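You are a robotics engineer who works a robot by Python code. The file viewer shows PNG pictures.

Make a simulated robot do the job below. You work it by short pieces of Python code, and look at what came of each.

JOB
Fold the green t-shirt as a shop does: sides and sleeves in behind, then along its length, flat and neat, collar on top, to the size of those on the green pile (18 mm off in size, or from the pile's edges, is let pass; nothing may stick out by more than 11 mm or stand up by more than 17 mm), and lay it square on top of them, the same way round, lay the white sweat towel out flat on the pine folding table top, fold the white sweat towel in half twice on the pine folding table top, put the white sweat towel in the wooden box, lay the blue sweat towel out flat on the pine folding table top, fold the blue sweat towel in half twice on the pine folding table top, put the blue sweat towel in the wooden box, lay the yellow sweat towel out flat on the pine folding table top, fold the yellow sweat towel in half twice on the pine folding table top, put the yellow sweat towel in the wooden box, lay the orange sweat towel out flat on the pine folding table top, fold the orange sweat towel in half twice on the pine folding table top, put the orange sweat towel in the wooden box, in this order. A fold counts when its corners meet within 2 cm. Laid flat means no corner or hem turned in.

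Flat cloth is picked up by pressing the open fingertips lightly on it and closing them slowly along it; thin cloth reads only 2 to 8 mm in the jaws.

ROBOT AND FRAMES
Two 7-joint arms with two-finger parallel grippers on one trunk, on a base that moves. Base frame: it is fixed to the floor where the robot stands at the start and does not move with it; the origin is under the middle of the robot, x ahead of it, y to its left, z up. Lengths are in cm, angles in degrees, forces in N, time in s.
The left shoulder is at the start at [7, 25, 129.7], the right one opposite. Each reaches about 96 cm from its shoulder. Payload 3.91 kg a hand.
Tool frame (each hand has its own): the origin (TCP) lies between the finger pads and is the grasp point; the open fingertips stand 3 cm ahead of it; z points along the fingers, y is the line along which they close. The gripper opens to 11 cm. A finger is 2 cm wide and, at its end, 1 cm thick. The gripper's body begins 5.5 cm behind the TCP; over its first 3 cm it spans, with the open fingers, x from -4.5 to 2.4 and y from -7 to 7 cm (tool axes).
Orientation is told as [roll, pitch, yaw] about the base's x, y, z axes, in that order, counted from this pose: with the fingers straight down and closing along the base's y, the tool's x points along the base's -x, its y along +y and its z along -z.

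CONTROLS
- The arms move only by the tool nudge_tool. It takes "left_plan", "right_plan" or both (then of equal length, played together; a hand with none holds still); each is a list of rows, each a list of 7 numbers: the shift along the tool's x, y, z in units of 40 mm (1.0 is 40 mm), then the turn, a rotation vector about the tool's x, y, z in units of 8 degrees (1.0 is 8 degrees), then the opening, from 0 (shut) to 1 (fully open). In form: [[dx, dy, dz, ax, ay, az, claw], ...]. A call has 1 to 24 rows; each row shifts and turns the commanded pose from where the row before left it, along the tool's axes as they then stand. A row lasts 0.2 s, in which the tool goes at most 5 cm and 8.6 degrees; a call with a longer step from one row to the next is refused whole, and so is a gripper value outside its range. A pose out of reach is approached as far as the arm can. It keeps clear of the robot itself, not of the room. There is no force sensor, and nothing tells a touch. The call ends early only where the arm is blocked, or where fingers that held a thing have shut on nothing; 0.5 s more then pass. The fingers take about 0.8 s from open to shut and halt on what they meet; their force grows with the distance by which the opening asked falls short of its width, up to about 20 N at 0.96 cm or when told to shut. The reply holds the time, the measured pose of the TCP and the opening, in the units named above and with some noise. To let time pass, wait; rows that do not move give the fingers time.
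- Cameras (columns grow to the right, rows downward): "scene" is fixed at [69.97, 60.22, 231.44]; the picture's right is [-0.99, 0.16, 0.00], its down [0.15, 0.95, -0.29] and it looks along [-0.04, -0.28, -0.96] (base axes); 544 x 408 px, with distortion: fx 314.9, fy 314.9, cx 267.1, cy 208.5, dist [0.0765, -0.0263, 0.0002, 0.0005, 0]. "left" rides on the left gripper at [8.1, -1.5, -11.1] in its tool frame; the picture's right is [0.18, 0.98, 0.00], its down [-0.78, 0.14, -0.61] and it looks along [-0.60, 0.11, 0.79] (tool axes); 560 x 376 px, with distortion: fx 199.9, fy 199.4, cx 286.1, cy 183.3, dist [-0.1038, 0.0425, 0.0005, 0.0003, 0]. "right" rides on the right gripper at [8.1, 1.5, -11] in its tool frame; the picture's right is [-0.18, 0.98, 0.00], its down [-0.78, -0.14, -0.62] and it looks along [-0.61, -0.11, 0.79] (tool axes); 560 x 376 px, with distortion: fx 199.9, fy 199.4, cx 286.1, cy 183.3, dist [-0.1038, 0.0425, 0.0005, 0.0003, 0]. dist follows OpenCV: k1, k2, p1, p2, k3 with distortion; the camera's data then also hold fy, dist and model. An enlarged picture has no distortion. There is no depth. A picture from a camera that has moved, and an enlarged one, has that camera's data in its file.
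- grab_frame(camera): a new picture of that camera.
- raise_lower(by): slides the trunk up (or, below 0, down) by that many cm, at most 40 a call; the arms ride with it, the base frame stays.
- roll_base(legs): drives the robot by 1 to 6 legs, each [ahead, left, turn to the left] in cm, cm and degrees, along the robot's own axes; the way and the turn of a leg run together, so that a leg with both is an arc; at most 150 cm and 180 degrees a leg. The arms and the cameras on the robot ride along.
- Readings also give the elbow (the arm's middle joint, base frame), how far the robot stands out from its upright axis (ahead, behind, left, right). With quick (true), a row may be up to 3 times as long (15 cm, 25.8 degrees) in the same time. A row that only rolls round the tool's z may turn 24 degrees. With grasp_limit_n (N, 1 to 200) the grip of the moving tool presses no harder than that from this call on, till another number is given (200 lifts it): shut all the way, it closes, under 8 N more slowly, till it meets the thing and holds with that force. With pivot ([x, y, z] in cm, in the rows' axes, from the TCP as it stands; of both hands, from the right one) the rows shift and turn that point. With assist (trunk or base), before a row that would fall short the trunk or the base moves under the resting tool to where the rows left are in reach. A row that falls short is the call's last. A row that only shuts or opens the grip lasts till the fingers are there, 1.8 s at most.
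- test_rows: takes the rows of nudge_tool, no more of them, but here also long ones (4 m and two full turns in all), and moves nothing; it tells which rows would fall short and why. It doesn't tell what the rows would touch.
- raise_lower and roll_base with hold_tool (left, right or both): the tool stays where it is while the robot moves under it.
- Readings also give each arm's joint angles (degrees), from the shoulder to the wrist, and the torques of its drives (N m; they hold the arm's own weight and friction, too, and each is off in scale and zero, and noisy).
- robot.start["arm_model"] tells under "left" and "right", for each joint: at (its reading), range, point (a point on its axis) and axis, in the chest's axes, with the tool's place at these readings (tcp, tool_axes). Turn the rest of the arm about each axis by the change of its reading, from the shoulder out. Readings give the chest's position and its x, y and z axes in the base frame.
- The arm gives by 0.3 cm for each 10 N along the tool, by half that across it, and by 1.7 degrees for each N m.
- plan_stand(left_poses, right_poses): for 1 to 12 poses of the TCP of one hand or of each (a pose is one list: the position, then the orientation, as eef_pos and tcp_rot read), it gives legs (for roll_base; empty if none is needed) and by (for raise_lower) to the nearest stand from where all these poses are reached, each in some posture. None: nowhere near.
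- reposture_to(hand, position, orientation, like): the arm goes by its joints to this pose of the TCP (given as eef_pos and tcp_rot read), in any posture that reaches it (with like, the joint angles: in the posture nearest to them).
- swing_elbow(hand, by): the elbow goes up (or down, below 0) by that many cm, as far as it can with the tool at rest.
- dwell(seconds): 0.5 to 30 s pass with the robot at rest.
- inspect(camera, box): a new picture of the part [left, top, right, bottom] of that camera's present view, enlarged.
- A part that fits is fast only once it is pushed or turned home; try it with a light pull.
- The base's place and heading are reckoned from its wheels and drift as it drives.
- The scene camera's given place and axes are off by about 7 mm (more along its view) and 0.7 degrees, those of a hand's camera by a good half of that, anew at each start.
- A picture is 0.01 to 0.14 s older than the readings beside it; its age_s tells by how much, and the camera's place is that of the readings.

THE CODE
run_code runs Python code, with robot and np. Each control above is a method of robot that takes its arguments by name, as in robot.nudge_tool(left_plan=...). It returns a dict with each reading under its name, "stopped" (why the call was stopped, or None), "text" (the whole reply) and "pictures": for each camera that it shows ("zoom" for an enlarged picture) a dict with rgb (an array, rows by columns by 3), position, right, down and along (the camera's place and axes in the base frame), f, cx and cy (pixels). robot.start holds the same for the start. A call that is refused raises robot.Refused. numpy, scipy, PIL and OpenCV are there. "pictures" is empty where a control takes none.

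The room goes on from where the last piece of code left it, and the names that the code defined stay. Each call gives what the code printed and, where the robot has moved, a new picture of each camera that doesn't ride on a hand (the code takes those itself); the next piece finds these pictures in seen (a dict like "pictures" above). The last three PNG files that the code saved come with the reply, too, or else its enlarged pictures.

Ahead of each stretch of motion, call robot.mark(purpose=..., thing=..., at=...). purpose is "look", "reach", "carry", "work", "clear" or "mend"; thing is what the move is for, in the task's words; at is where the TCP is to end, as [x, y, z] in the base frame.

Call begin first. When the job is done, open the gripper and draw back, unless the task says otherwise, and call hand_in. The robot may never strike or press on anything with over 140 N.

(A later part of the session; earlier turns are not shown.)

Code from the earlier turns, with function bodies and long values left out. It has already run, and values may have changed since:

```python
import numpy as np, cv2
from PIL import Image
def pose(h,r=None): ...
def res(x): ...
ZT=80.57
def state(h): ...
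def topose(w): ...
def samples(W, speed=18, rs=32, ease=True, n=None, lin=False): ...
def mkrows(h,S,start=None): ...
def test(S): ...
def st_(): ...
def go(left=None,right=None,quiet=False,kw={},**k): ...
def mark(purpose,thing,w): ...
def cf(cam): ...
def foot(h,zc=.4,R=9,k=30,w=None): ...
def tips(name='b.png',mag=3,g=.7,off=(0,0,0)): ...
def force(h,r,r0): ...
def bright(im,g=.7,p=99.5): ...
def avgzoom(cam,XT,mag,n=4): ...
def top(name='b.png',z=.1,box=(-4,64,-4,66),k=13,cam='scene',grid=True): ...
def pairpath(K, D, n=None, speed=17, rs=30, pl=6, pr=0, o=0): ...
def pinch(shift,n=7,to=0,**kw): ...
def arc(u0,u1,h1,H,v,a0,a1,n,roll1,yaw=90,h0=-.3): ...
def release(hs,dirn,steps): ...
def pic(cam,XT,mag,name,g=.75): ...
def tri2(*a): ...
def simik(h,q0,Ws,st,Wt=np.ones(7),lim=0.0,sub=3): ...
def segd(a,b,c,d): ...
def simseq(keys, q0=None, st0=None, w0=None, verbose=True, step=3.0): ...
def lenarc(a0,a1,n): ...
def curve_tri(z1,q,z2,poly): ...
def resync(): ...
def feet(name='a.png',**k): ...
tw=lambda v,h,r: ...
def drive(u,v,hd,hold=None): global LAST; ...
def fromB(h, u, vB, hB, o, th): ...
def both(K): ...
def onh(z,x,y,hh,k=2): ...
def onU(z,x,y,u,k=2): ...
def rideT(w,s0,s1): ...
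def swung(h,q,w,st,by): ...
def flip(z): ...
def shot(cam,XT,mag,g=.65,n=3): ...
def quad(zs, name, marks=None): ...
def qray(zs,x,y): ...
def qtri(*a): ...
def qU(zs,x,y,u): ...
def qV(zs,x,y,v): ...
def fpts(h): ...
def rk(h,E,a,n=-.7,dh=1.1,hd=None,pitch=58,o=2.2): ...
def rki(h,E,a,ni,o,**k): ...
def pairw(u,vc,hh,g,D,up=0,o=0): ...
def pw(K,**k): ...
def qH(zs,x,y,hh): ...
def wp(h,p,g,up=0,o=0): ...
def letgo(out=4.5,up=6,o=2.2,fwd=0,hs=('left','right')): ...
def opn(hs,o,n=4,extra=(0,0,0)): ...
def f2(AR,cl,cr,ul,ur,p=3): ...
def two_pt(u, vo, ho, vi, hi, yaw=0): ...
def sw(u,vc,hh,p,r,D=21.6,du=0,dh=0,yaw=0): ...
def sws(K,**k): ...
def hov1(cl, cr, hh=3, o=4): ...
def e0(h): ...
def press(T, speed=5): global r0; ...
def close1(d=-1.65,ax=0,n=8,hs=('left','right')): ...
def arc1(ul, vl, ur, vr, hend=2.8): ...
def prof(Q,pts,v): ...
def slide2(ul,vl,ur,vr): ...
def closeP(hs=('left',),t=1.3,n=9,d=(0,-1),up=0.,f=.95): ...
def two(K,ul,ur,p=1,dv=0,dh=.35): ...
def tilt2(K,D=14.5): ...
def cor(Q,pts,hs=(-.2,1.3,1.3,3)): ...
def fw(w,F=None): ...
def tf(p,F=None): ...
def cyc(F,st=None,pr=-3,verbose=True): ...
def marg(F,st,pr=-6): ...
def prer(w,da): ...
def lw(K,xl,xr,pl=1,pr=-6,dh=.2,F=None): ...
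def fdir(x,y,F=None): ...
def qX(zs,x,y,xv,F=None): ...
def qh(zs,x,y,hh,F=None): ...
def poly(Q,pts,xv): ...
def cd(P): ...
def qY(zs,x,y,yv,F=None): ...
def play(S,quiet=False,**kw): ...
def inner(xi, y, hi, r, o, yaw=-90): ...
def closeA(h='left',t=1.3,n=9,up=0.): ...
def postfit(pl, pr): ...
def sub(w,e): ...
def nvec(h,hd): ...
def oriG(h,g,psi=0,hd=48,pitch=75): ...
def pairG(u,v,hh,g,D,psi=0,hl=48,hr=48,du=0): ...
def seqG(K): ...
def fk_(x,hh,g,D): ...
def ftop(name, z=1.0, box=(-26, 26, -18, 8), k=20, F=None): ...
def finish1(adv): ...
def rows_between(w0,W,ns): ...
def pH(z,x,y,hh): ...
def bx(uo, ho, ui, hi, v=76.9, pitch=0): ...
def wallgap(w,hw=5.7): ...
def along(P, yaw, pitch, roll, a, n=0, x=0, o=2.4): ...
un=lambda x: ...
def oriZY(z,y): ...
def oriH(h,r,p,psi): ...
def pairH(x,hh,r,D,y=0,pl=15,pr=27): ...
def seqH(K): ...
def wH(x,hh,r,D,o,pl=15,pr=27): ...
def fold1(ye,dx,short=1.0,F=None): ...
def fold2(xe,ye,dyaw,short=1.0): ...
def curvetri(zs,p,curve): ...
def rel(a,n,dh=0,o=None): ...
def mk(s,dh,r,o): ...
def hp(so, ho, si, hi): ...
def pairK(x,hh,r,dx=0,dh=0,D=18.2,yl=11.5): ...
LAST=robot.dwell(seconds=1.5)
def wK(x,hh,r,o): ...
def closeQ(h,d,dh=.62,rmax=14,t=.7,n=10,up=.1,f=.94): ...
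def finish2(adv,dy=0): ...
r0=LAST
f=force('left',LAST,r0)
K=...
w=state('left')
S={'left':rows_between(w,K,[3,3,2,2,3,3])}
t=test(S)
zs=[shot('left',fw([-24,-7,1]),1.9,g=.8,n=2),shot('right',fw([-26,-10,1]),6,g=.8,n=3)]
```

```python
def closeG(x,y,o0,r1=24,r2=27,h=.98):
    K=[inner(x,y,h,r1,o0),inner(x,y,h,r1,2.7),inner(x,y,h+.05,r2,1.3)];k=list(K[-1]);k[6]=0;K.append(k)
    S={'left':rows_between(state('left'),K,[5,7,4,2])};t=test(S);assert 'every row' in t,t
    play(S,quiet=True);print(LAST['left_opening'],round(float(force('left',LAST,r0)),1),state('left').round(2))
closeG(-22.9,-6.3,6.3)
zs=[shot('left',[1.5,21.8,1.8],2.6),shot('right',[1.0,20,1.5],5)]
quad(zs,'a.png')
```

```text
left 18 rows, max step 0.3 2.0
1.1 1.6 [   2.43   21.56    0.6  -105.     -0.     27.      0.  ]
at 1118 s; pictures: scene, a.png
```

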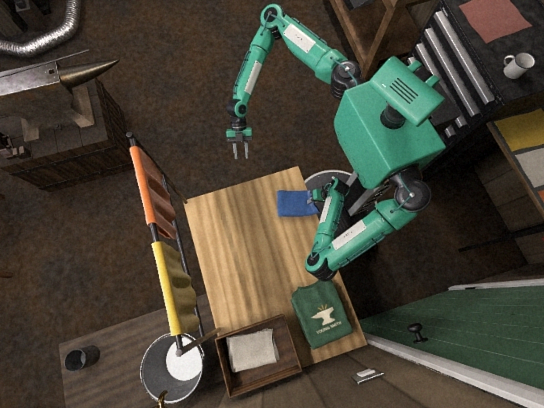

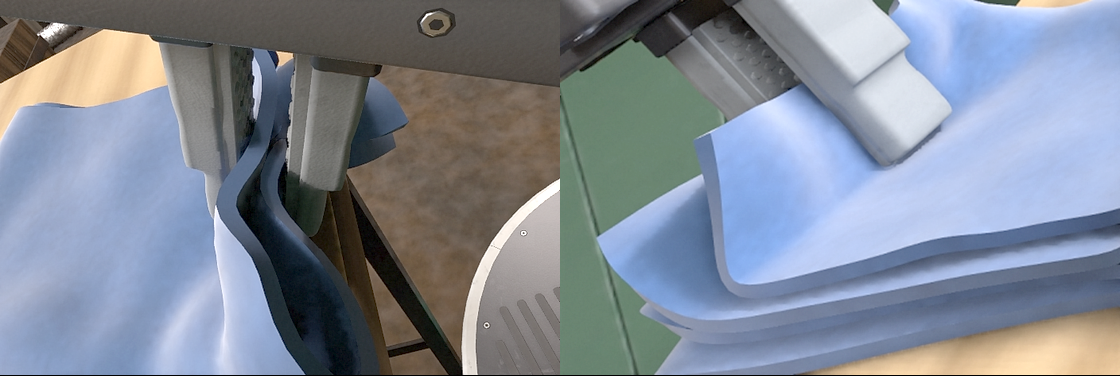

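```python
w=state('left')
mark('carry','blue sweat towel',[40,77.3,5])
go(left=[[w[0]+1.0,w[1]-.3,3.8,-105,0,22,0]],speed=5,rs=10)
zs=[shot('left',[3.0,22.0,3.5],2.6),shot('right',[3,19,2.5],4),shot('left',[2.5,24,2.5],4.5),shot('scene',[6,23,2],9)]
quad(zs,'a.png');print(LAST['left_opening'])
```

```text
t 1119.2 chest z 129.49
  left tip [ 3.41 21.32  3.9 ] err [-0.04  0.08  0.09] [-105.4    0.2   22.4] open 1.08 q [  66   15 -124  133   24  -87   21] el [ 14  55 113] tq [13.1 -0.5  7.2  7.4 -0.5 -0.1  0. ]
  right tip [28.88 -3.95 18.11] err [-0.11  0.04  0.1 ] [75.5 47.1  0.6] open 3.74 q [  81   74 -105  115  117  -33  -54] el [  0 -44 127] tq [13.6  2.4  9.3  1.9  0.4  0.4  0.1]
1.08
at 1119 s; pictures: scene, a.png
```

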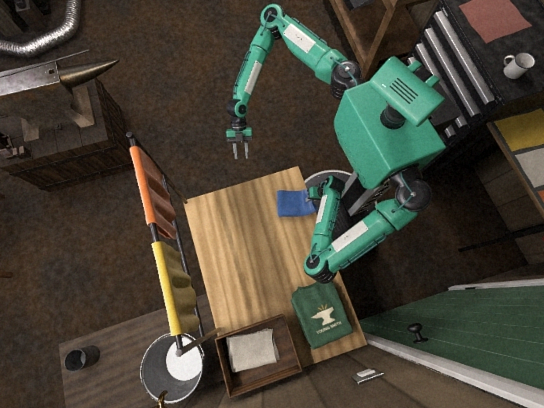

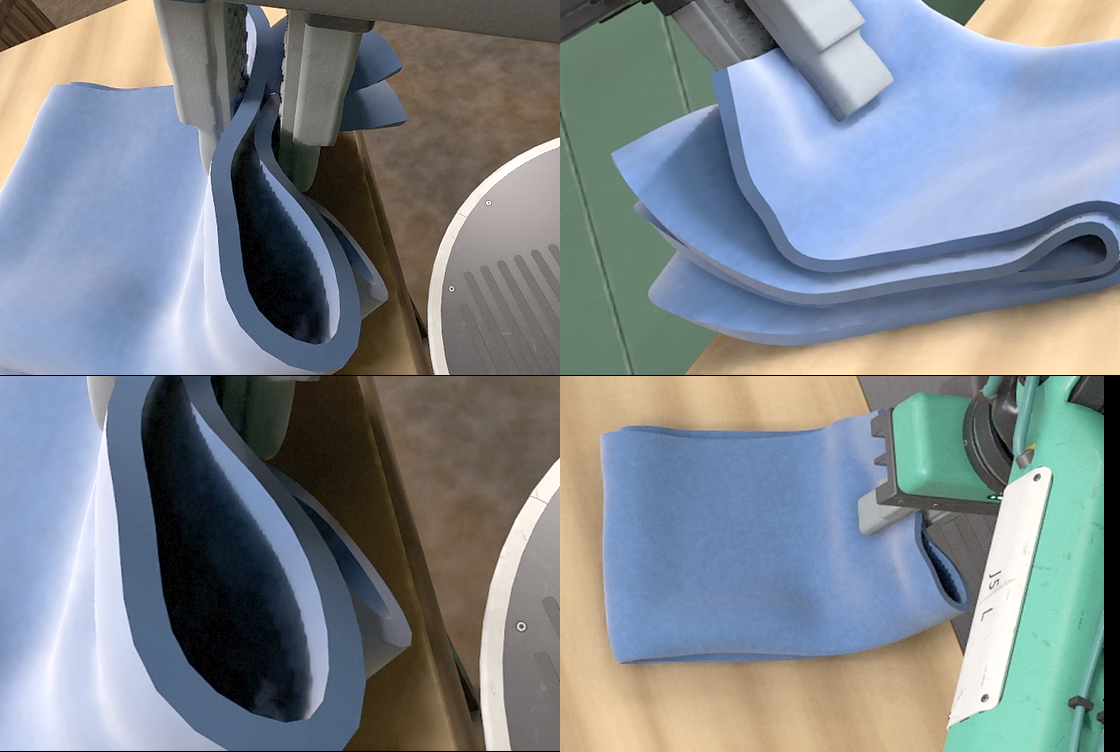

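```python
for r in (32,36,40,45):
    W=[inner(-22.9,-6.3,1.1,26,1.1),inner(-22.9,-6.3,1.1,24,6.3),inner(-24.3,-6.3,.95,26,6.3),inner(-24.3,-6.3,.95,r,6.3),inner(-24.3,-6.3,.95,r,1.2)]
    print(r,test(samples({'left':W},speed=4,rs=10))[:330])
print(LAST['text'])
```

```text
left 18 rows, max step 1.0 2.6
32 every row is in reach
left 20 rows, max step 1.0 2.6
36 every row is in reach
left 22 rows, max step 1.0 2.7
40 every row is in reach
left 25 rows, max step 1.0 2.6
45 every row is in reach
t: 1119.2
left_eef_pos: [41.12, 17.59, 87.24]
left_tcp_rot: [22.4, -0.2, -97.3]
left_opening: 1.08
left_joint angles: [66.3, 15.4, -124.1, 132.9, 23.8, -87.2, 20.6]
left_joint torques: [13.11, -0.5, 7.16, 7.44, -0.49, -0.06, 0.05]
left_elbow: [47.91, 51.91, 112.91]
right_eef_pos: [70.8, -6.2, 100.72]
right_tcp_rot: [0.6, -47.1, 83.6]
right_opening: 3.74
right_joint angles: [80.8, 74.2, -104.6, 114.6, 116.7, -32.6, -54.1]
right_joint torques: [13.58, 2.42, 9.29, 1.87, 0.39, 0.45, 0.06]
right_elbow: [48.29, -47.69, 127.01]
left joints allow a turn about the tool's z of: [230.0, -260.0]
trunk travel left (down, up): [-73.0, 21.0]
robot x, y, heading: [14.56, 8.78, 13.7]
stands out: [56.0, 29.0, 42.0, 71.0]
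chest position: [15.13, 8.9, 129.49]
chest axes: [[0.9724, 0.2335, -0.003], [-0.2335, 0.9724, 0.0013], [0.0032, -0.0006, 1.0]]
at 1119 s; pictures: scene
```

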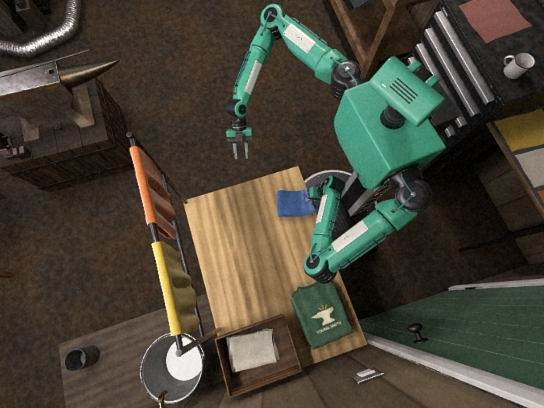

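```python
for r in (50,55,60):
    W=[inner(-23.2,-6.3,1.1,26,1.1),inner(-23.2,-6.3,1.3,26,5.5),inner(-24.6,-6.3,1.5,35,5),inner(-24.9,-6.3,.95,r,4.2),inner(-24.9,-6.3,.95,r,1.2),[4,21,5,-105,0,r-15,0]]
    print(r,test(samples({'left':W},speed=4,rs=12))[:330])
```

```text
left 29 rows, max step 1.0 3.1
50 every row is in reach
left 31 rows, max step 0.9 3.1
55 every row is in reach
left 33 rows, max step 0.9 3.2
60 every row is in reach
at 1119 s; pictures: scene
```

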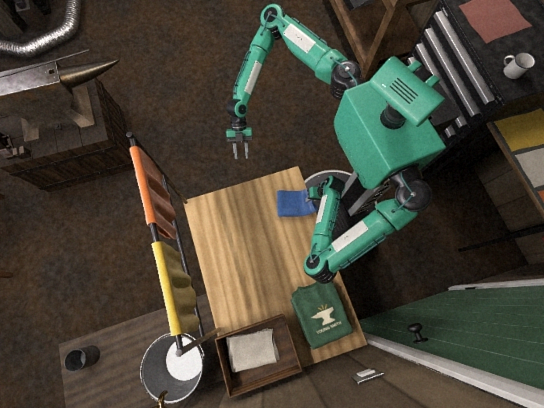

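```python
mark('mend','blue sweat towel',inner(-24.9,-6.3,1.5,55,4.4))
k=inner(-23.4,-6.3,1.25,27,1.1);k0=list(k);k0[6]=0
S={'left':rows_between(state('left'),[k0],[5])};play(S,quiet=True)
K=[inner(-23.4,-6.3,1.25,27,3),inner(-23.4,-6.3,1.4,27,6.4),inner(-23.8,-6.3,2.0,36,6.2),inner(-24.9,-6.3,1.9,55,4.6),inner(-24.9,-6.3,1.55,55,4.4)]
S={'left':rows_between(k,K,[3,4,3,6,2])};t=test(S);print(t[:300]);assert 'every row' in t
play(S)
zs=[shot('left',[-.5,22,.5],2.2,g=.7,n=2),shot('right',[-1,19,.5],6,g=.8,n=3),shot('scene',[3,22,1],8,g=.8,n=2),shot('left',[-3,17,0],5,g=.7,n=2)]
Q=quad(zs,'b.png')
```

```text
left 18 rows, max step 0.4 3.2
every row is in reach
t 1124.8 chest z 129.52
  left tip [-0.05 22.28 -0.39] err [0.02 0.07 0.11] [-105.4    0.1   55. ] open 4.31 q [  39   23 -130  124  -37  -98   15] el [  0  59 100] tq [ 7.7  0.6  3.5 10.4 -1.  -0.3  0.1]
  right tip [28.89 -3.96 18.09] err [-0.09  0.03  0.08] [75.5 47.1  0.6] open 3.74 q [  81   74 -105  114  117  -33  -54] el [  0 -44 127] tq [13.   1.9  9.7  1.5  0.4  0.5  0.1]
at 1125 s; pictures: scene, b.png
```

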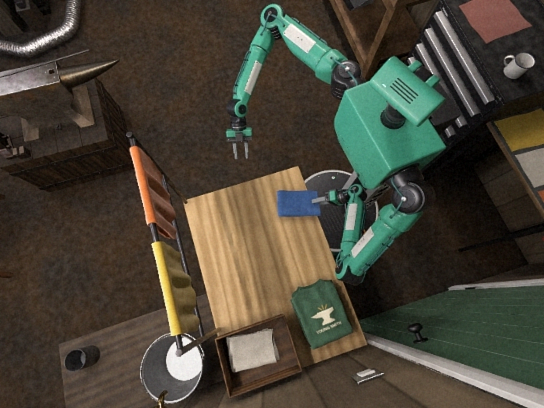

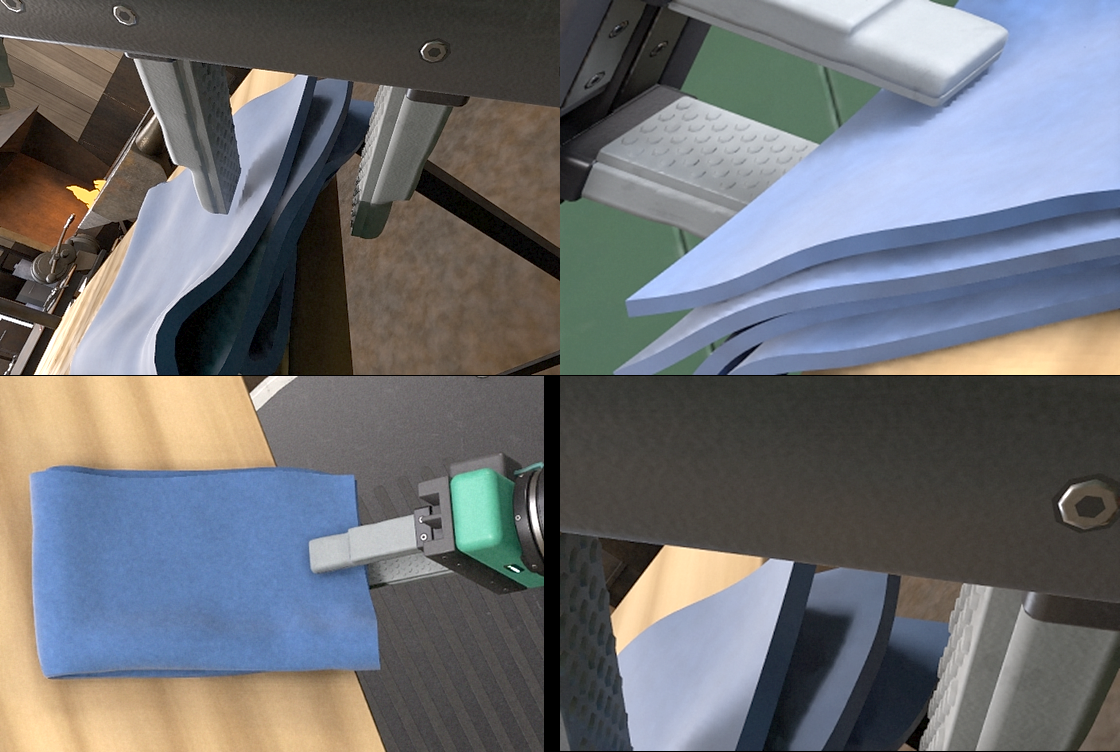

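```python
zs=[shot('left',[-1.5,22.3,0],4.2,g=.5,n=3)];Q=quad(zs,'b.png')
P_,A_=pose('left');o=LAST['left_opening']+.6
pts=[P_+A_@np.array([x,sg*o/2,zz])-[0,0,ZT] for sg in(-1,1) for x in(1,-1) for zz in (3,2,1,0)]
pts+=[[u,22.3,h] for u in(-1,-2) for h in (-.5,)]+[[.3,v,-.5] for v in (19,21,23,25,27)]
quad(zs,'b.png',marks=pts);Image.open('b.png').crop((0,0,560,376)).resize((1120,752),Image.LANCZOS).save('b.png')
```

```text
at 1125 s; pictures: b.png
```

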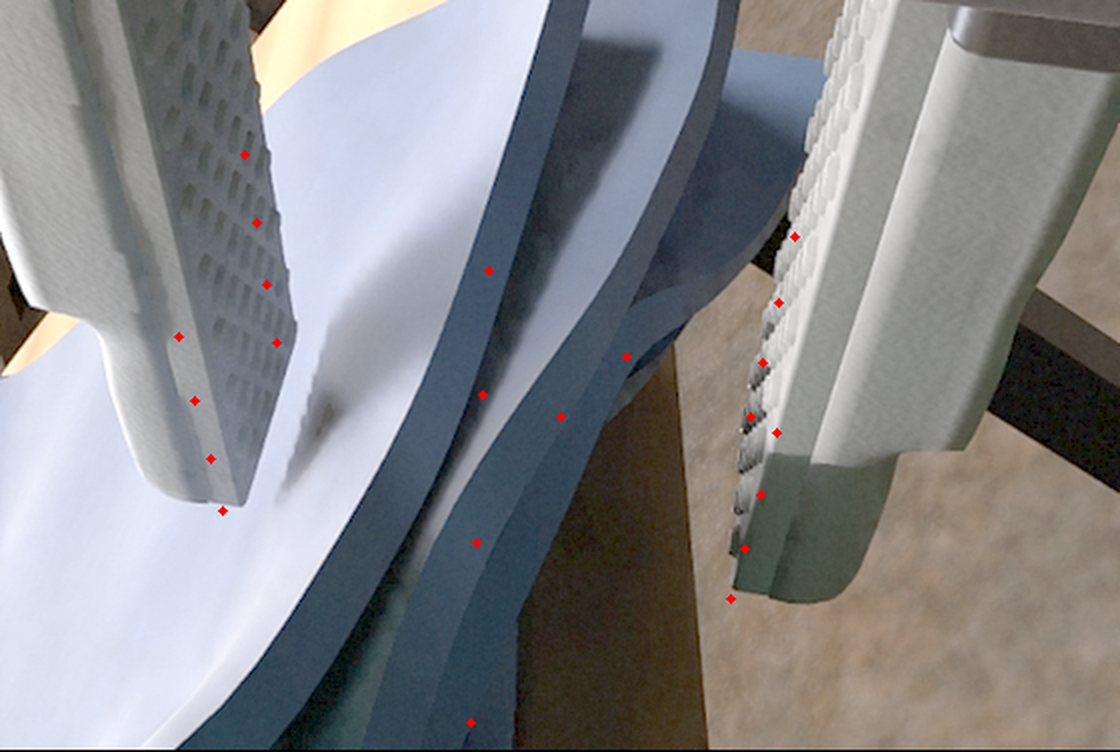

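```python
def outerW(xo,y,ho,r,o,yaw=-90):
    g=(o+.6)/2;return fw([xo+g*np.cos(np.radians(r)),y,ho+g*np.sin(np.radians(r)),yaw,0,r,o])
K=[outerW(-26.6,-6.3,-2.0,58,4.4),outerW(-26.5,-6.3,-.6,58,3.6),outerW(-26.35,-6.3,.25,56,3.0)]
S={'left':rows_between(state('left'),K,[3,3,3])};t=test(S);print(t[:300]);assert 'every row' in t
play(S)
zs=[shot('left',[-1,22.3,1],4.2,g=.5,n=3),shot('right',[-1,19,1],6,g=.8,n=3)];Q=quad(zs,'b.png')
```

```text
left 9 rows, max step 0.4 1.0
every row is in reach
t 1127.2 chest z 129.54
  left tip [ 0.81 22.07  1.88] err [-0.08  0.12  0.12] [-105.4    0.3   56.3] open 2.88 q [  33   28 -122  127  -41  -94    7] el [-3 61 99] tq [ 6.8  1.6  3.5 11.1 -1.2  0.1  0.1]
  right tip [28.89 -3.95 18.1 ] err [-0.1   0.04  0.09] [75.5 47.1  0.6] open 3.74 q [  81   74 -105  114  117  -33  -54] el [  0 -44 127] tq [13.4  2.5  9.4  1.6  0.4  0.5  0.1]
at 1127 s; pictures: scene, b.png
```

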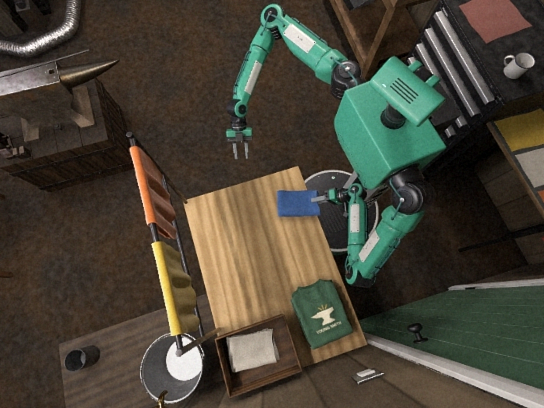

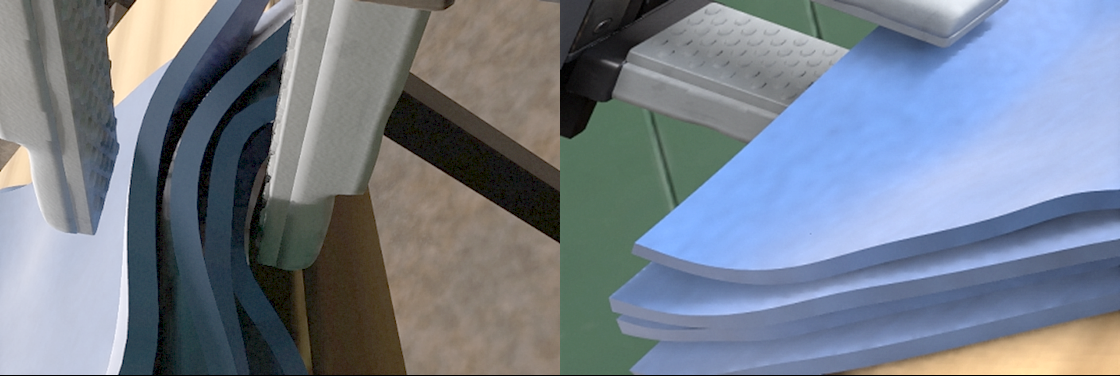

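```python
K=[outerW(-26.6,-6.3,-1.6,57,4.4),inner(-23.9,-6.3,1.6,55,4.8),inner(-23.9,-6.3,.95,55,4.8),inner(-25.3,-6.3,.95,55,4.8),inner(-25.1,-6.3,1.9,57,4.8),outerW(-26.55,-6.3,-1.9,58,4.4),outerW(-26.5,-6.3,-.6,58,3.6),outerW(-26.35,-6.3,.25,56,3.0)]
print([np.round(tf(k)[0]-(k[6]+.6)/2*np.cos(np.radians(k[5])),2) for k in K])
S={'left':rows_between(state('left'),K,[3,2,3,4,2,2,3,3])};t=test(S);print(t[:300]);assert 'every row' in t
play(S)
zs=[shot('left',[-1,22.3,1],4.2,g=.5,n=3),shot('right',[-2,19,1],5,g=.8,n=3)];Q=quad(zs,'b.png')
```

```text
[np.float64(-26.6), np.float64(-27.0), np.float64(-27.0), np.float64(-28.4), np.float64(-28.04), np.float64(-26.55), np.float64(-26.5), np.float64(-26.35)]
left 22 rows, max step 0.7 1.0
every row is in reach
t 1132.1 chest z 129.55
  left tip [ 0.78 22.07  1.88] err [-0.11  0.1   0.14] [-105.3   -0.1   56. ] open 3.04 q [  33   28 -122  127  -41  -94    6] el [-3 61 99] tq [ 6.6  1.5  3.9 10.8 -1.1  0.  -0. ]
  right tip [28.88 -3.95 18.1 ] err [-0.11  0.04  0.09] [75.5 47.1  0.6] open 3.74 q [  81   74 -105  114  117  -33  -54] el [  0 -44 127] tq [13.4  2.7 10.1  1.9  0.4  0.4  0. ]
at 1132 s; pictures: scene, b.png
```

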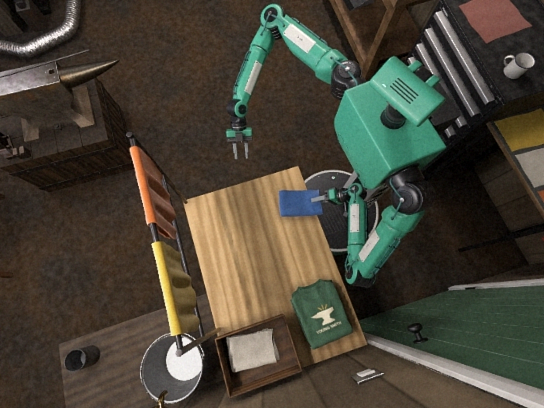

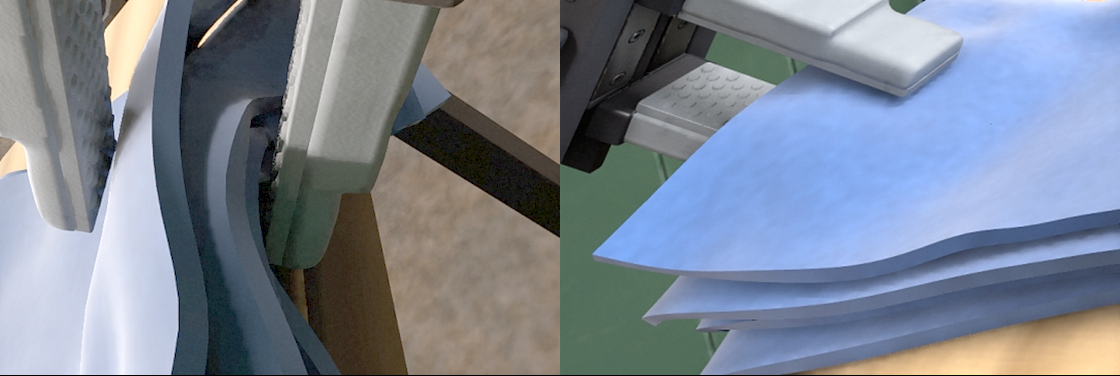

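```python
z=shot('left',[-.6,22.8,.9],6,g=.38,n=6)
P_,A_=pose('left');o=LAST['left_opening']+.6
pts=[P_+A_@np.array([x,-o/2,zz])-[0,0,ZT] for x in(1,-1) for zz in (3,2,1,0)]
quad([z],'b.png',marks=pts);Image.open('b.png').crop((0,0,560,376)).resize((1120,752),Image.LANCZOS).save('b.png')
quad([shot('right',[-2,17,0],6,g=.6,n=4),shot('scene',[0,22,1],10,g=.7,n=3)],'a.png')
```

```text
Traceback (most recent call last):
  File "code405", line 5, in <module>
    quad([shot('right',[-2,17,0],6,g=.6,n=4),shot('scene',[0,22,1],10,g=.7,n=3)],'a.png')
          ~~~~^^^^^^^^^^^^^^^^^^^^^^^^^^^^^^
  File "code108", line 4, in shot
    z=corr(avgzoom(cam,[XT[0],XT[1],ZT+XT[2]],mag,n),CC[cam])
           ~~~~~~~^^^^^^^^^^^^^^^^^^^^^^^^^^^^^^^^^^
  File "code25", line 5, in avgzoom
    fr=frame(cam);zz=[zoomat(cam,XT,fr,mag) for i in range(n)];z=dict(zz[0]);z['rgb']=np.mean([a['rgb'] for a in zz],0).round().astype(np.uint8);return z
                                                                 ~~~~^^^^^^^
TypeError: 'NoneType' object is not iterable
at 1132 s; pictures: b.png
```

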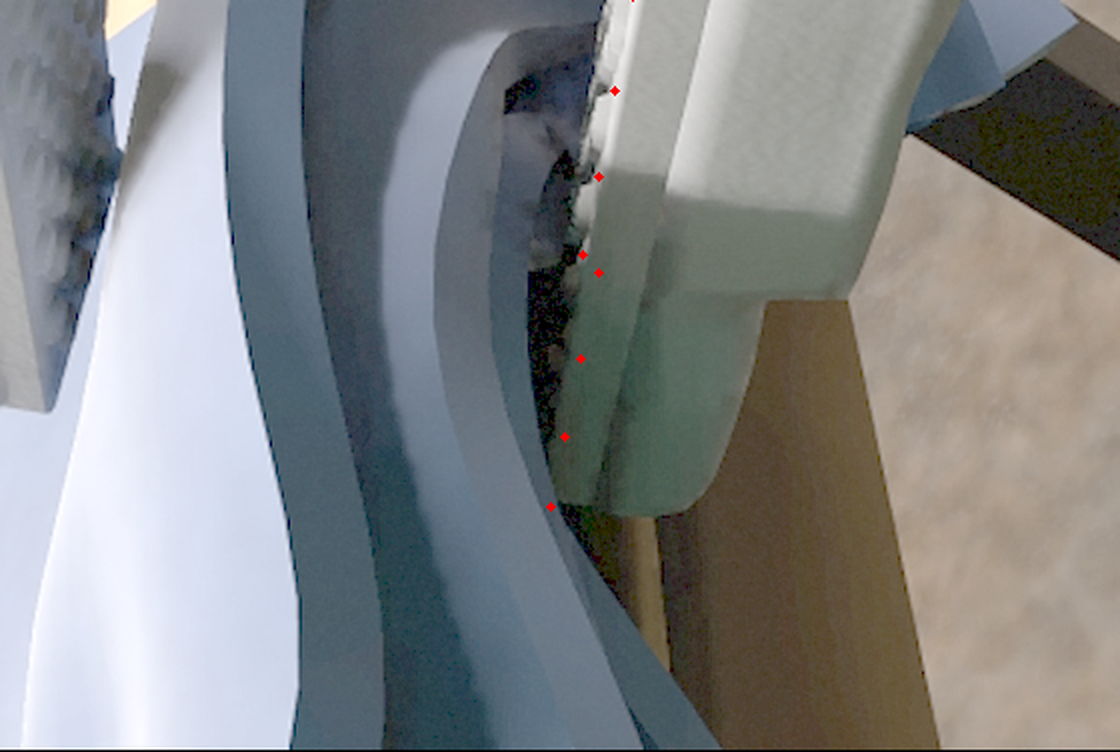

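```python
ftop('a.png',z=1.2,box=(-34,-4,-18,4),k=30)
quad([shot('right',[0,18,1],4,g=.6,n=4),shot('left',[0,26,1],2.5,g=.5,n=4)],'b.png')
```

```text
at 1132 s; pictures: a.png, b.png
```

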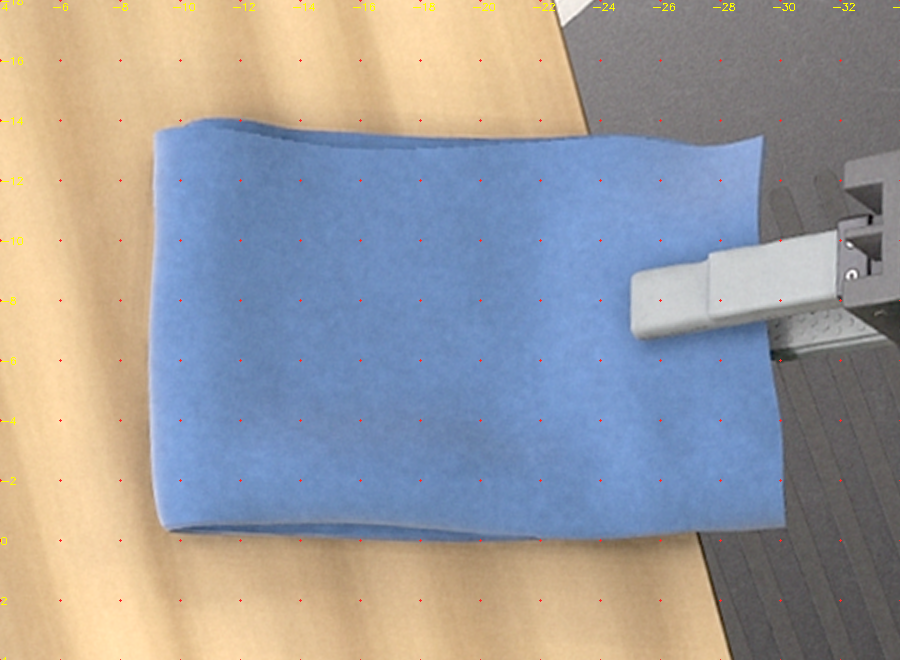

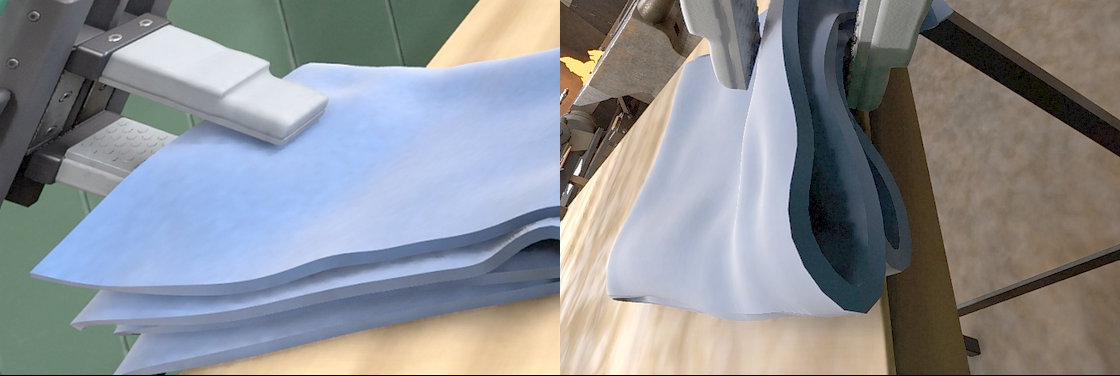

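```python
def scoop(r,y=-6.3,o=6.6):
    return [outerW(-27.3,y,-1.5,(56+r)/2,4.2),outerW(-27.4,y,-4.3,r,o),outerW(-26.55,y,-4.1,r,o),outerW(-26.55,y,-1.2,r,3.9),outerW(-26.6,y,.2,r,2.7)]
for r in (65,72,80):
    print(r,test(samples({'left':scoop(r)},speed=4,rs=12))[:330])
```

```text
left 11 rows, max step 1.0 2.6
65 every row is in reach
left 14 rows, max step 0.9 2.9
72 every row is in reach
left 17 rows, max step 0.8 3.1
80 every row is in reach
at 1132 s; pictures: scene
```

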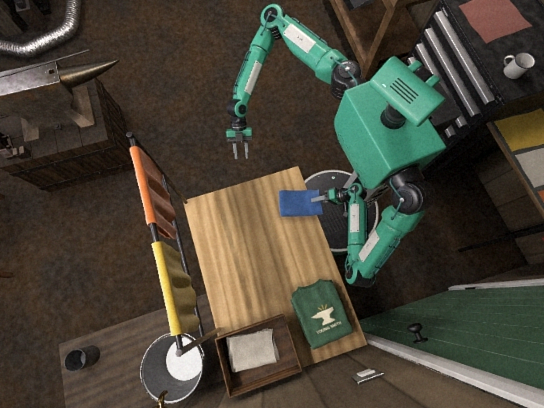

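```python
for r in (68,75):
    print(r);q,wst=simseq([(str(i),w,None,None) for i,w in enumerate(scoop(r)+[[5,21,6,-105,0,45,0],[10,19,13,-104,0,25,0]])],step=2.)
```

```text
68
0        err  0.0 gap  66 Lelv  61 L [  31   28 -125  122  -49  -94   10] [-4 61 98] R [  81   74 -105  114  116  -32  -54] [  1 -44 127]
1        err  0.0 gap  68 Lelv  61 L [  30   27 -126  116  -56  -94   15] [-5 60 97] R [  81   74 -105  114  116  -32  -54] [  1 -44 127]
2        err  0.0 gap  69 Lelv  60 L [  30   26 -126  116  -55  -94   14] [-4 60 98] R [  81   74 -105  114  116  -32  -54] [  1 -44 127]
3        err  0.0 gap  69 Lelv  60 L [  31   27 -126  119  -56  -95   12] [-4 60 98] R [  81   74 -105  114  116  -32  -54] [  1 -44 127]
4        err  0.0 gap  69 Lelv  61 L [  31   27 -126  121  -56  -96   11] [-4 61 98] R [  81   74 -105  114  116  -32  -54] [  1 -44 127]
5        err  0.0 gap  58 Lelv  61 L [  39   27 -111  134  -17  -95   -2] [  0  61 101] R [  81   74 -105  114  116  -32  -54] [  1 -44 127]
6        err  0.0 gap  47 Lelv  60 L [  47   20  -87  134   25 -105  -10] [  6  57 104] R [  81   74 -105  114  116  -32  -54] [  1 -44 127]
75
0        err  0.0 gap  66 Lelv  61 L [  30   27 -126  120  -54  -95   12] [-5 61 98] R [  81   74 -105  114  116  -32  -54] [  1 -44 127]
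1        err  0.0 gap  69 Lelv  60 L [  29   26 -128  112  -64  -97   17] [-5 60 97] R [  81   74 -105  114  116  -32  -54] [  1 -44 127]
2        err  0.0 gap  71 Lelv  59 L [  29   26 -127  112  -63  -96   17] [-5 59 97] R [  81   74 -105  114  116  -32  -54] [  1 -44 127]
3        err  0.0 gap  71 Lelv  60 L [  30   26 -128  115  -63  -97   15] [-5 60 97] R [  81   74 -105  114  116  -32  -54] [  1 -44 127]
4        err  0.0 gap  70 Lelv  60 L [  30   26 -128  117  -64  -98   14] [-5 60 97] R [  81   74 -105  114  116  -32  -54] [  1 -44 127]
5        err  0.0 gap  58 Lelv  61 L [  39   27 -111  134  -17  -95   -2] [  0  61 101] R [  81   74 -105  114  116  -32  -54] [  1 -44 127]
6        err  0.0 gap  47 Lelv  60 L [  47   20  -87  134   25 -105  -10] [  6  57 104] R [  81   74 -105  114  116  -32  -54] [  1 -44 127]
at 1132 s; pictures: none, as the robot has not moved
```

```python
S={'left':rows_between(state('left'),scoop(75),[4,5,2,4,3])};t=test(S);print(t[:200]);assert 'every row' in t
play(S)
zs=[shot('left',[-1,22.5,1],3.6,g=.45,n=4),shot('right',[0,18,1],4,g=.7,n=3)];Q=quad(zs,'b.png')
```

```text
left 18 rows, max step 0.5 2.4
every row is in reach
t 1136.4 chest z 129.52
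  left tip [-0.06 22.33  1.82] err [-0.14  0.15  0.03] [-105.3   -0.    75. ] open 2.64 q [  24   30 -121  117  -68  -92   11] el [-9 62 97] tq [ 4.1  1.6  2.5 10.8 -1.4 -0.1  0. ]
  right tip [28.86 -3.94 18.13] err [-0.13  0.06  0.12] [75.5 47.1  0.6] open 3.74 q [  81   74 -105  114  117  -33  -54] el [  0 -44 127] tq [12.6  1.7  9.8  1.4  0.4  0.6  0. ]
at 1137 s; pictures: scene, b.png
```

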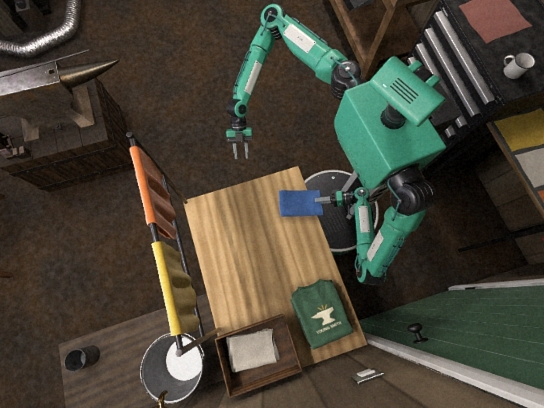

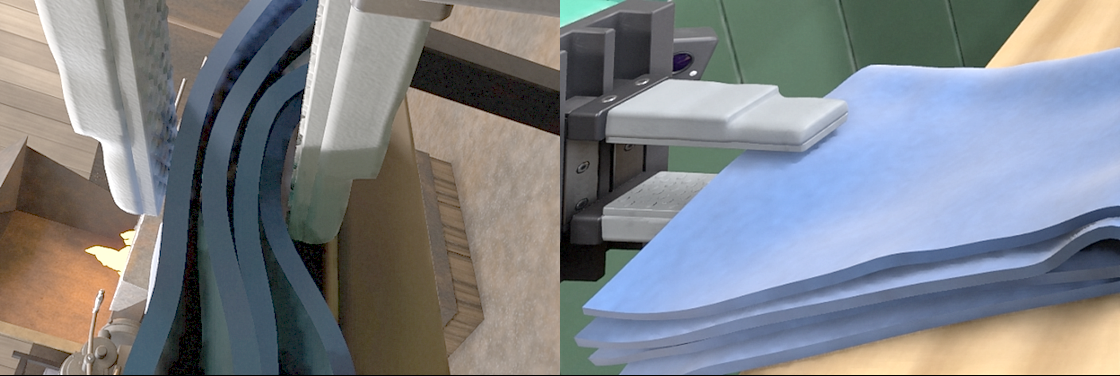

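```python
k=outerW(-26.6,-6.3,.2,75,1.0);k0=list(k);k0[6]=0
play({'left':rows_between(state('left'),[k,k0],[4,2])},quiet=True);print(LAST['left_opening'])
zs=[shot('left',[-1,22.5,1],3.6,g=.45,n=3)]
mark('carry','blue sweat towel',[40,77.3,5])
S=samples({'left':[[1.2,21.9,3.5,-105,0,62,0],[4,21.2,7,-105,0,42,0]]},speed=7,rs=22);t=test(S);print(t[:200]);assert 'every row' in t
play(S)
zs+=[shot('left',[3.5,22,7],3,g=.55,n=3),shot('right',[4,18,5],3.2,g=.7,n=3)];Q=quad(zs,'b.png')
```

```text
1.03
left 11 rows, max step 1.1 4.0
every row is in reach
t 1140.9 chest z 129.49
  left tip [ 3.87 21.28  7.12] err [-0.12  0.09  0.12] [-105.3    0.1   42. ] open 1.03 q [  32   28 -103  137  -17  -97   -9] el [-3 61 99] tq [ 7.7  0.7  4.5 10.4 -0.9  0.1  0. ]
  right tip [28.89 -3.95 18.1 ] err [-0.09  0.04  0.09] [75.5 47.1  0.6] open 3.74 q [  81   74 -105  114  117  -33  -54] el [  0 -44 127] tq [12.6  2.5  9.8  1.4  0.4  0.5  0. ]
at 1141 s; pictures: scene, b.png
```

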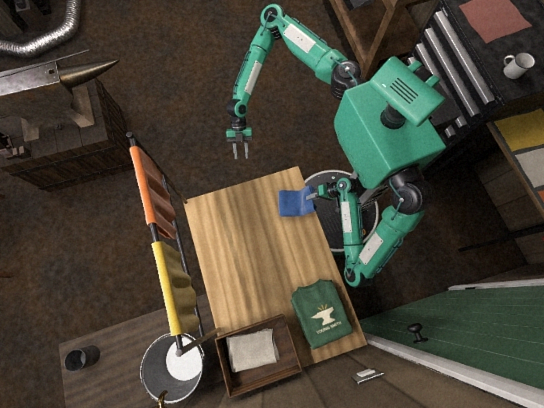

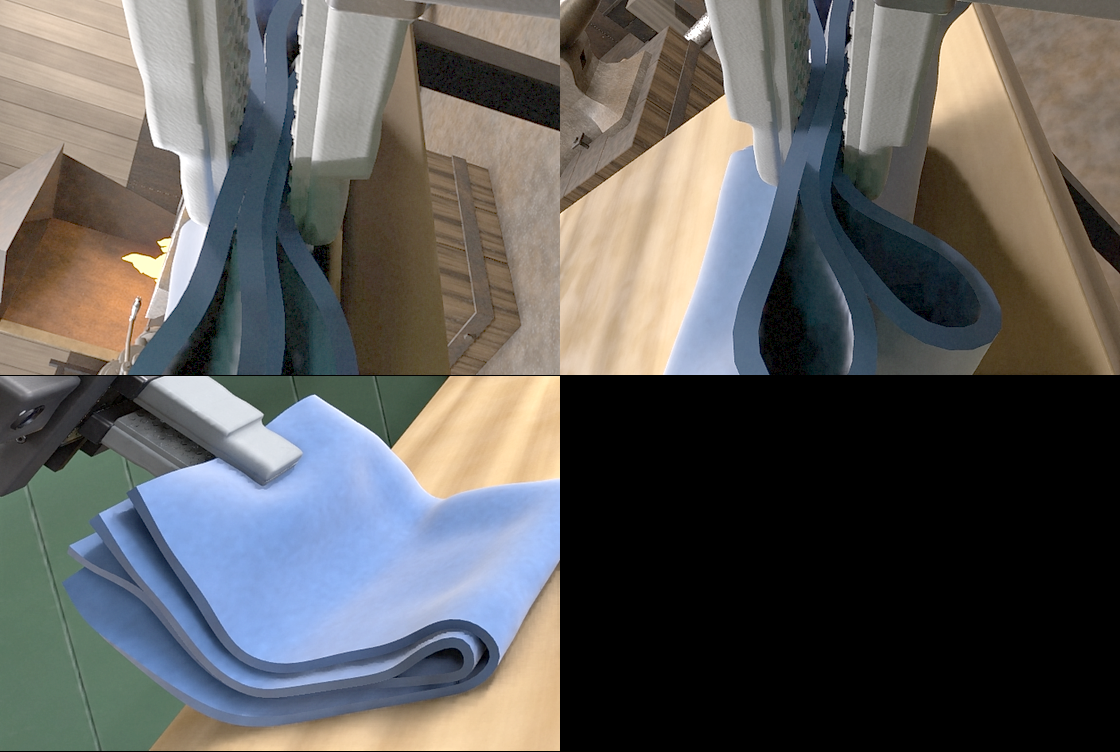

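```python
W=[[8,20,13,-104,0,24,0],[13,19.5,19.5,-100,0,12,0],[20,22,24,-95,0,8,0]]
R=[[28,-4,19,80,52,0,3.8],[26,-4.5,21,85,58,0,3.8],[24,-5,24,90,64,0,3.8]]
S=samples({'left':W,'right':R},speed=12,rs=20);t=test(S);print(t[:300]);assert 'every row' in t
play(S)
LAST=robot.dwell(seconds=1.5)
zs=[shot('right',[20,17,15],2.2,n=1),shot('right',[20,16,24],5,n=1),shot('left',[20,22,23],3,n=1),shot('right',[20,16,7],5,n=1)]
quad(zs,'a.png');print(LAST['left_opening'])
```

```text
left 15 rows, max step 2.5 4.0
right 15 rows, max step 0.9 2.3
left hand would fall short: row 3, 4, 5, 6, 7, 8, 9, 10, 11, 12, 13, 14, 15 (row 3: the arm would meet the robot's body; short by 1.4 cm and 4.0 degrees; another posture of the arm reaches the last pose; with assist the robot looks for a place from which the rows are in reach)
Traceback (most recent call last):
  File "code411", line 3, in <module>
    S=samples({'left':W,'right':R},speed=12,rs=20);t=test(S);print(t[:300]);assert 'every row' in t
                                                                                   ^^^^^^^^^^^^^^^^
AssertionError
at 1141 s; pictures: scene
```

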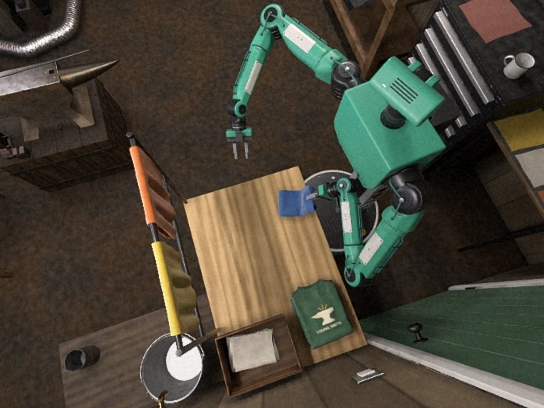

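```python
cands=[[[5.5,21.2,8,-105,0,24,0],[9,20,13,-104,0,14,0],[14,19.5,19.5,-100,0,9,0],[20,22,24,-95,0,8,0]],
[[7,21.5,8,-105,0,26,0],[11,21,12,-104,0,14,0],[15,21,18.5,-100,0,9,0],[20,22,24,-95,0,8,0]],
[[6.5,22.5,8,-105,3,26,0],[10,23,12.5,-104,6,16,0],[15,23,19,-100,4,10,0],[20,22,24,-95,0,8,0]]]
R=[[28.5,-4,18.5,78,50,0,3.8],[27.5,-4.2,19.5,81,53,0,3.8],[26,-4.5,21,85,58,0,3.8],[24,-5,24,90,64,0,3.8]]
for W in cands:
    S=samples({'left':W,'right':R},speed=11,rs=20);t=test(S);print(t[:260])
```

```text
left 18 rows, max step 2.6 3.8
right 18 rows, max step 0.9 2.0
every row is in reach
left 17 rows, max step 2.3 4.4
right 17 rows, max step 1.0 2.2
every row is in reach
left 17 rows, max step 2.6 4.3
right 17 rows, max step 1.0 2.2
every row is in reach
at 1141 s; pictures: scene
```

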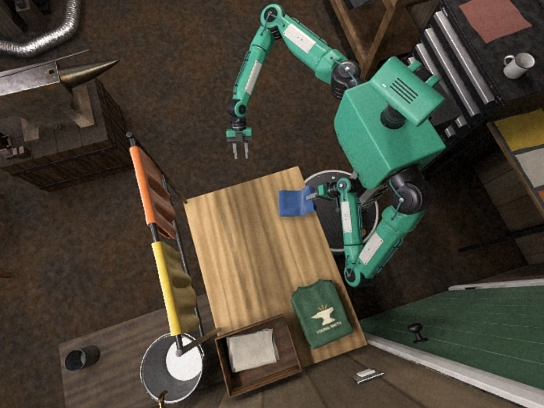

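```python
S=samples({'left':cands[0],'right':R},speed=11,rs=20)
play(S)
LAST=robot.dwell(seconds=1.5)
zs=[shot('right',[20,17,15],2.2,n=1),shot('right',[20,16,24],5,n=1),shot('left',[20,22,23],3,n=1),shot('right',[20,16,7],5,n=1)]
quad(zs,'a.png');print(LAST['left_opening'])
```

```text
t 1145.0 chest z 129.52
  left tip [19.86 22.05 24.13] err [-0.13  0.05  0.13] [-95.3   0.1   8. ] open 1.03 q [ 77  22 -82 120  73 -98  -6] el [ 15  59 121] tq [17.3 -0.6 10.3  2.7 -0.4  0.   0.2]
  right tip [23.97 -4.96 24.11] err [-0.03  0.04  0.11] [89.5 64.   0.4] open 3.74 q [ 72  81 -94 114 150 -46 -92] el [ -4 -46 127] tq [12.   5.8  9.7  1.9  0.8 -0.1  0.1]
1.03
at 1148 s; pictures: scene, a.png
```

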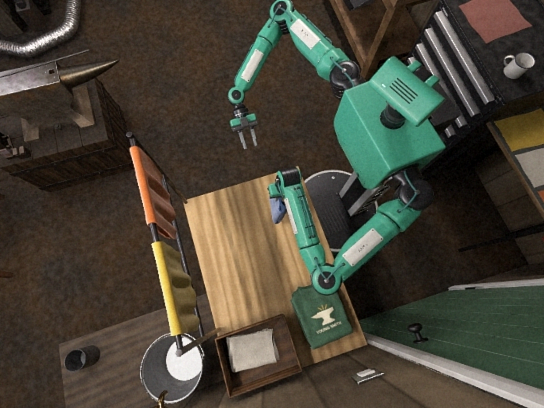

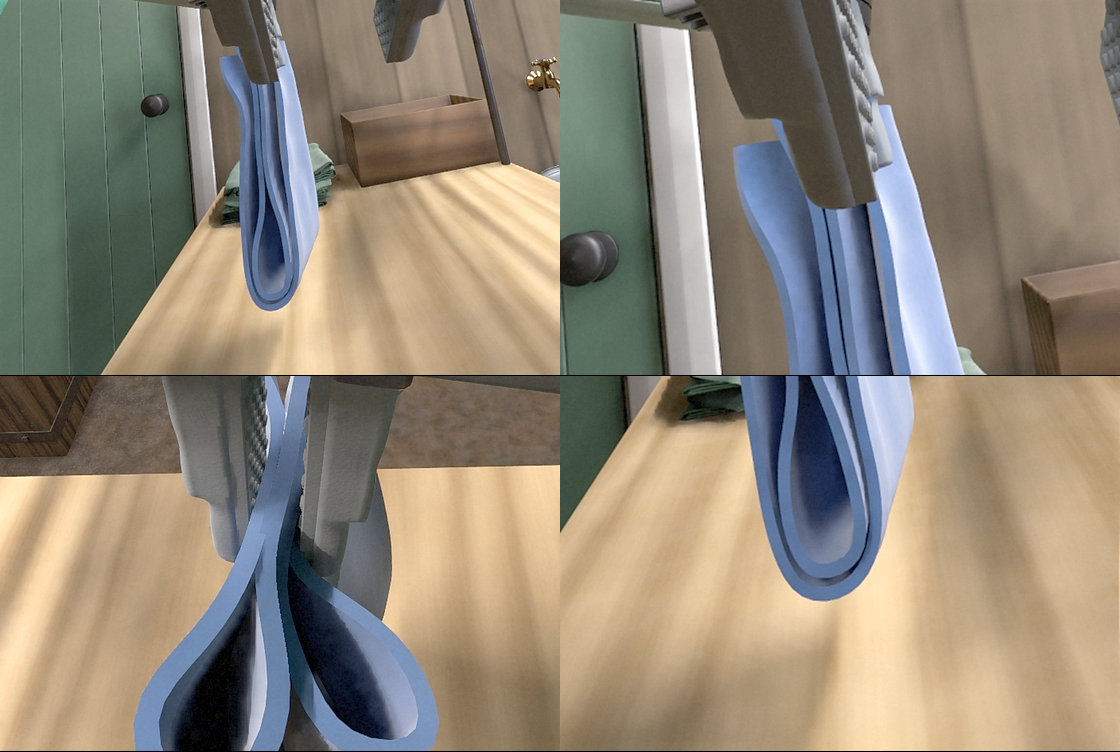

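```python
w=state('right');w[6]=7.5
mark('look','blue sweat towel',w)
play({'right':rows_between(state('right'),[w],[2])},quiet=True)
zs=[shot('right',[20,16,25],6,n=1),shot('right',[20,16,15],2.2,n=1)]
quad(zs,'a.png')
```

```text
at 1149 s; pictures: scene, a.png
```

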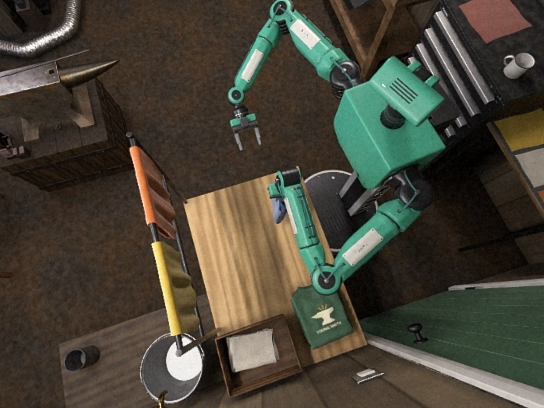

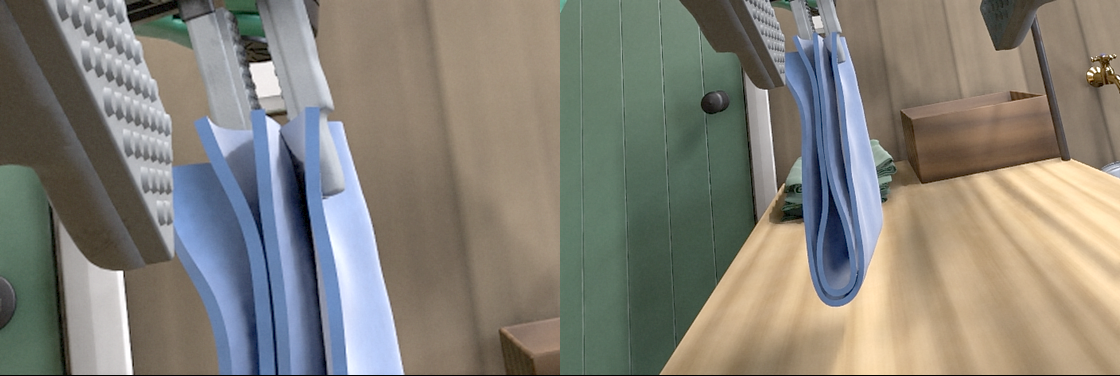

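```python
print(qV(zs,835,306,15.5),qV(zs,835,306,16.5),[qV(zs,x,y,15.7).tolist() for x,y in((202,121),(258,111),(312,107))])
def laypath(top,hang,ua=57.8,v=77.4):
    # top: height of what lies in the box; a slightly taut sweep, so that no slack is pushed into the lower layers
    m=top+.7;k=hang/18.4
    return [[ua-x*k,v,m+z*(k if z>2 else 1),-90,0,r,0] for x,z,r in((1.7,21.5,25),(1.9,18.2,26),(6.3,15,27),(9.8,12,27),(12.6,9,25),(15,6,21),(16.8,3.5,16),(17.8,1.7,12))]
LP=laypath(2.3,18.4);print([wallgap(w) for w in LP])
W=[[34,41,32,-92,0,12,0],[46,63,34.3,-90,0,17,0],[52,77.2,33.8,-90,0,21,0]]
Rw=[[25,-5,24,88,62,0,6.5],[27,-4.5,24,84,60,0,5],[29,-4,24,80,58,0,4.2]]
S=samples({'left':W},speed=17,rs=20);t=test(S);print(t[:200]);assert 'every row' in t
mark('carry','blue sweat towel',LP[-1])
play(S)
LAST=robot.dwell(seconds=1.5)
zs=[shot('left',[52,77,15],1.2,n=1),shot('scene',[52,77,15],6,n=1),shot('right',[52,77,18],6,n=1)]
quad(zs,'a.png');print(LAST['left_opening'])
```

```text
[18.44 15.5   6.01] [18.33 16.5   5.54] [[17.84, 15.7, 27.16], [19.59, 15.7, 27.19], [21.27, 15.7, 27.05]]
[9, 9, 9, 9, 9, 9, 9, np.float64(1.28)]
left 22 rows, max step 3.4 0.9
every row is in reach
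t 1154.4 chest z 129.51
  left tip [52.11 77.08 33.87] err [ 0.12 -0.12  0.07] [-90.3  -0.   20.9] open 1.03 q [ 88  42 -71  42  78 -80 -97] el [  8  71 129] tq [22.8  1.1  8.   3.4 -0.2  0.6  0.2]
  right tip [23.94 -4.82 24.11] err [-0.06  0.18  0.11] [89.3 64.   0.7] open 7.55 q [ 72  81 -94 114 150 -46 -92] el [ -4 -46 127] tq [11.2  5.1  9.8  1.5  0.7  0.   0. ]
1.03
at 1156 s; pictures: scene, a.png
```

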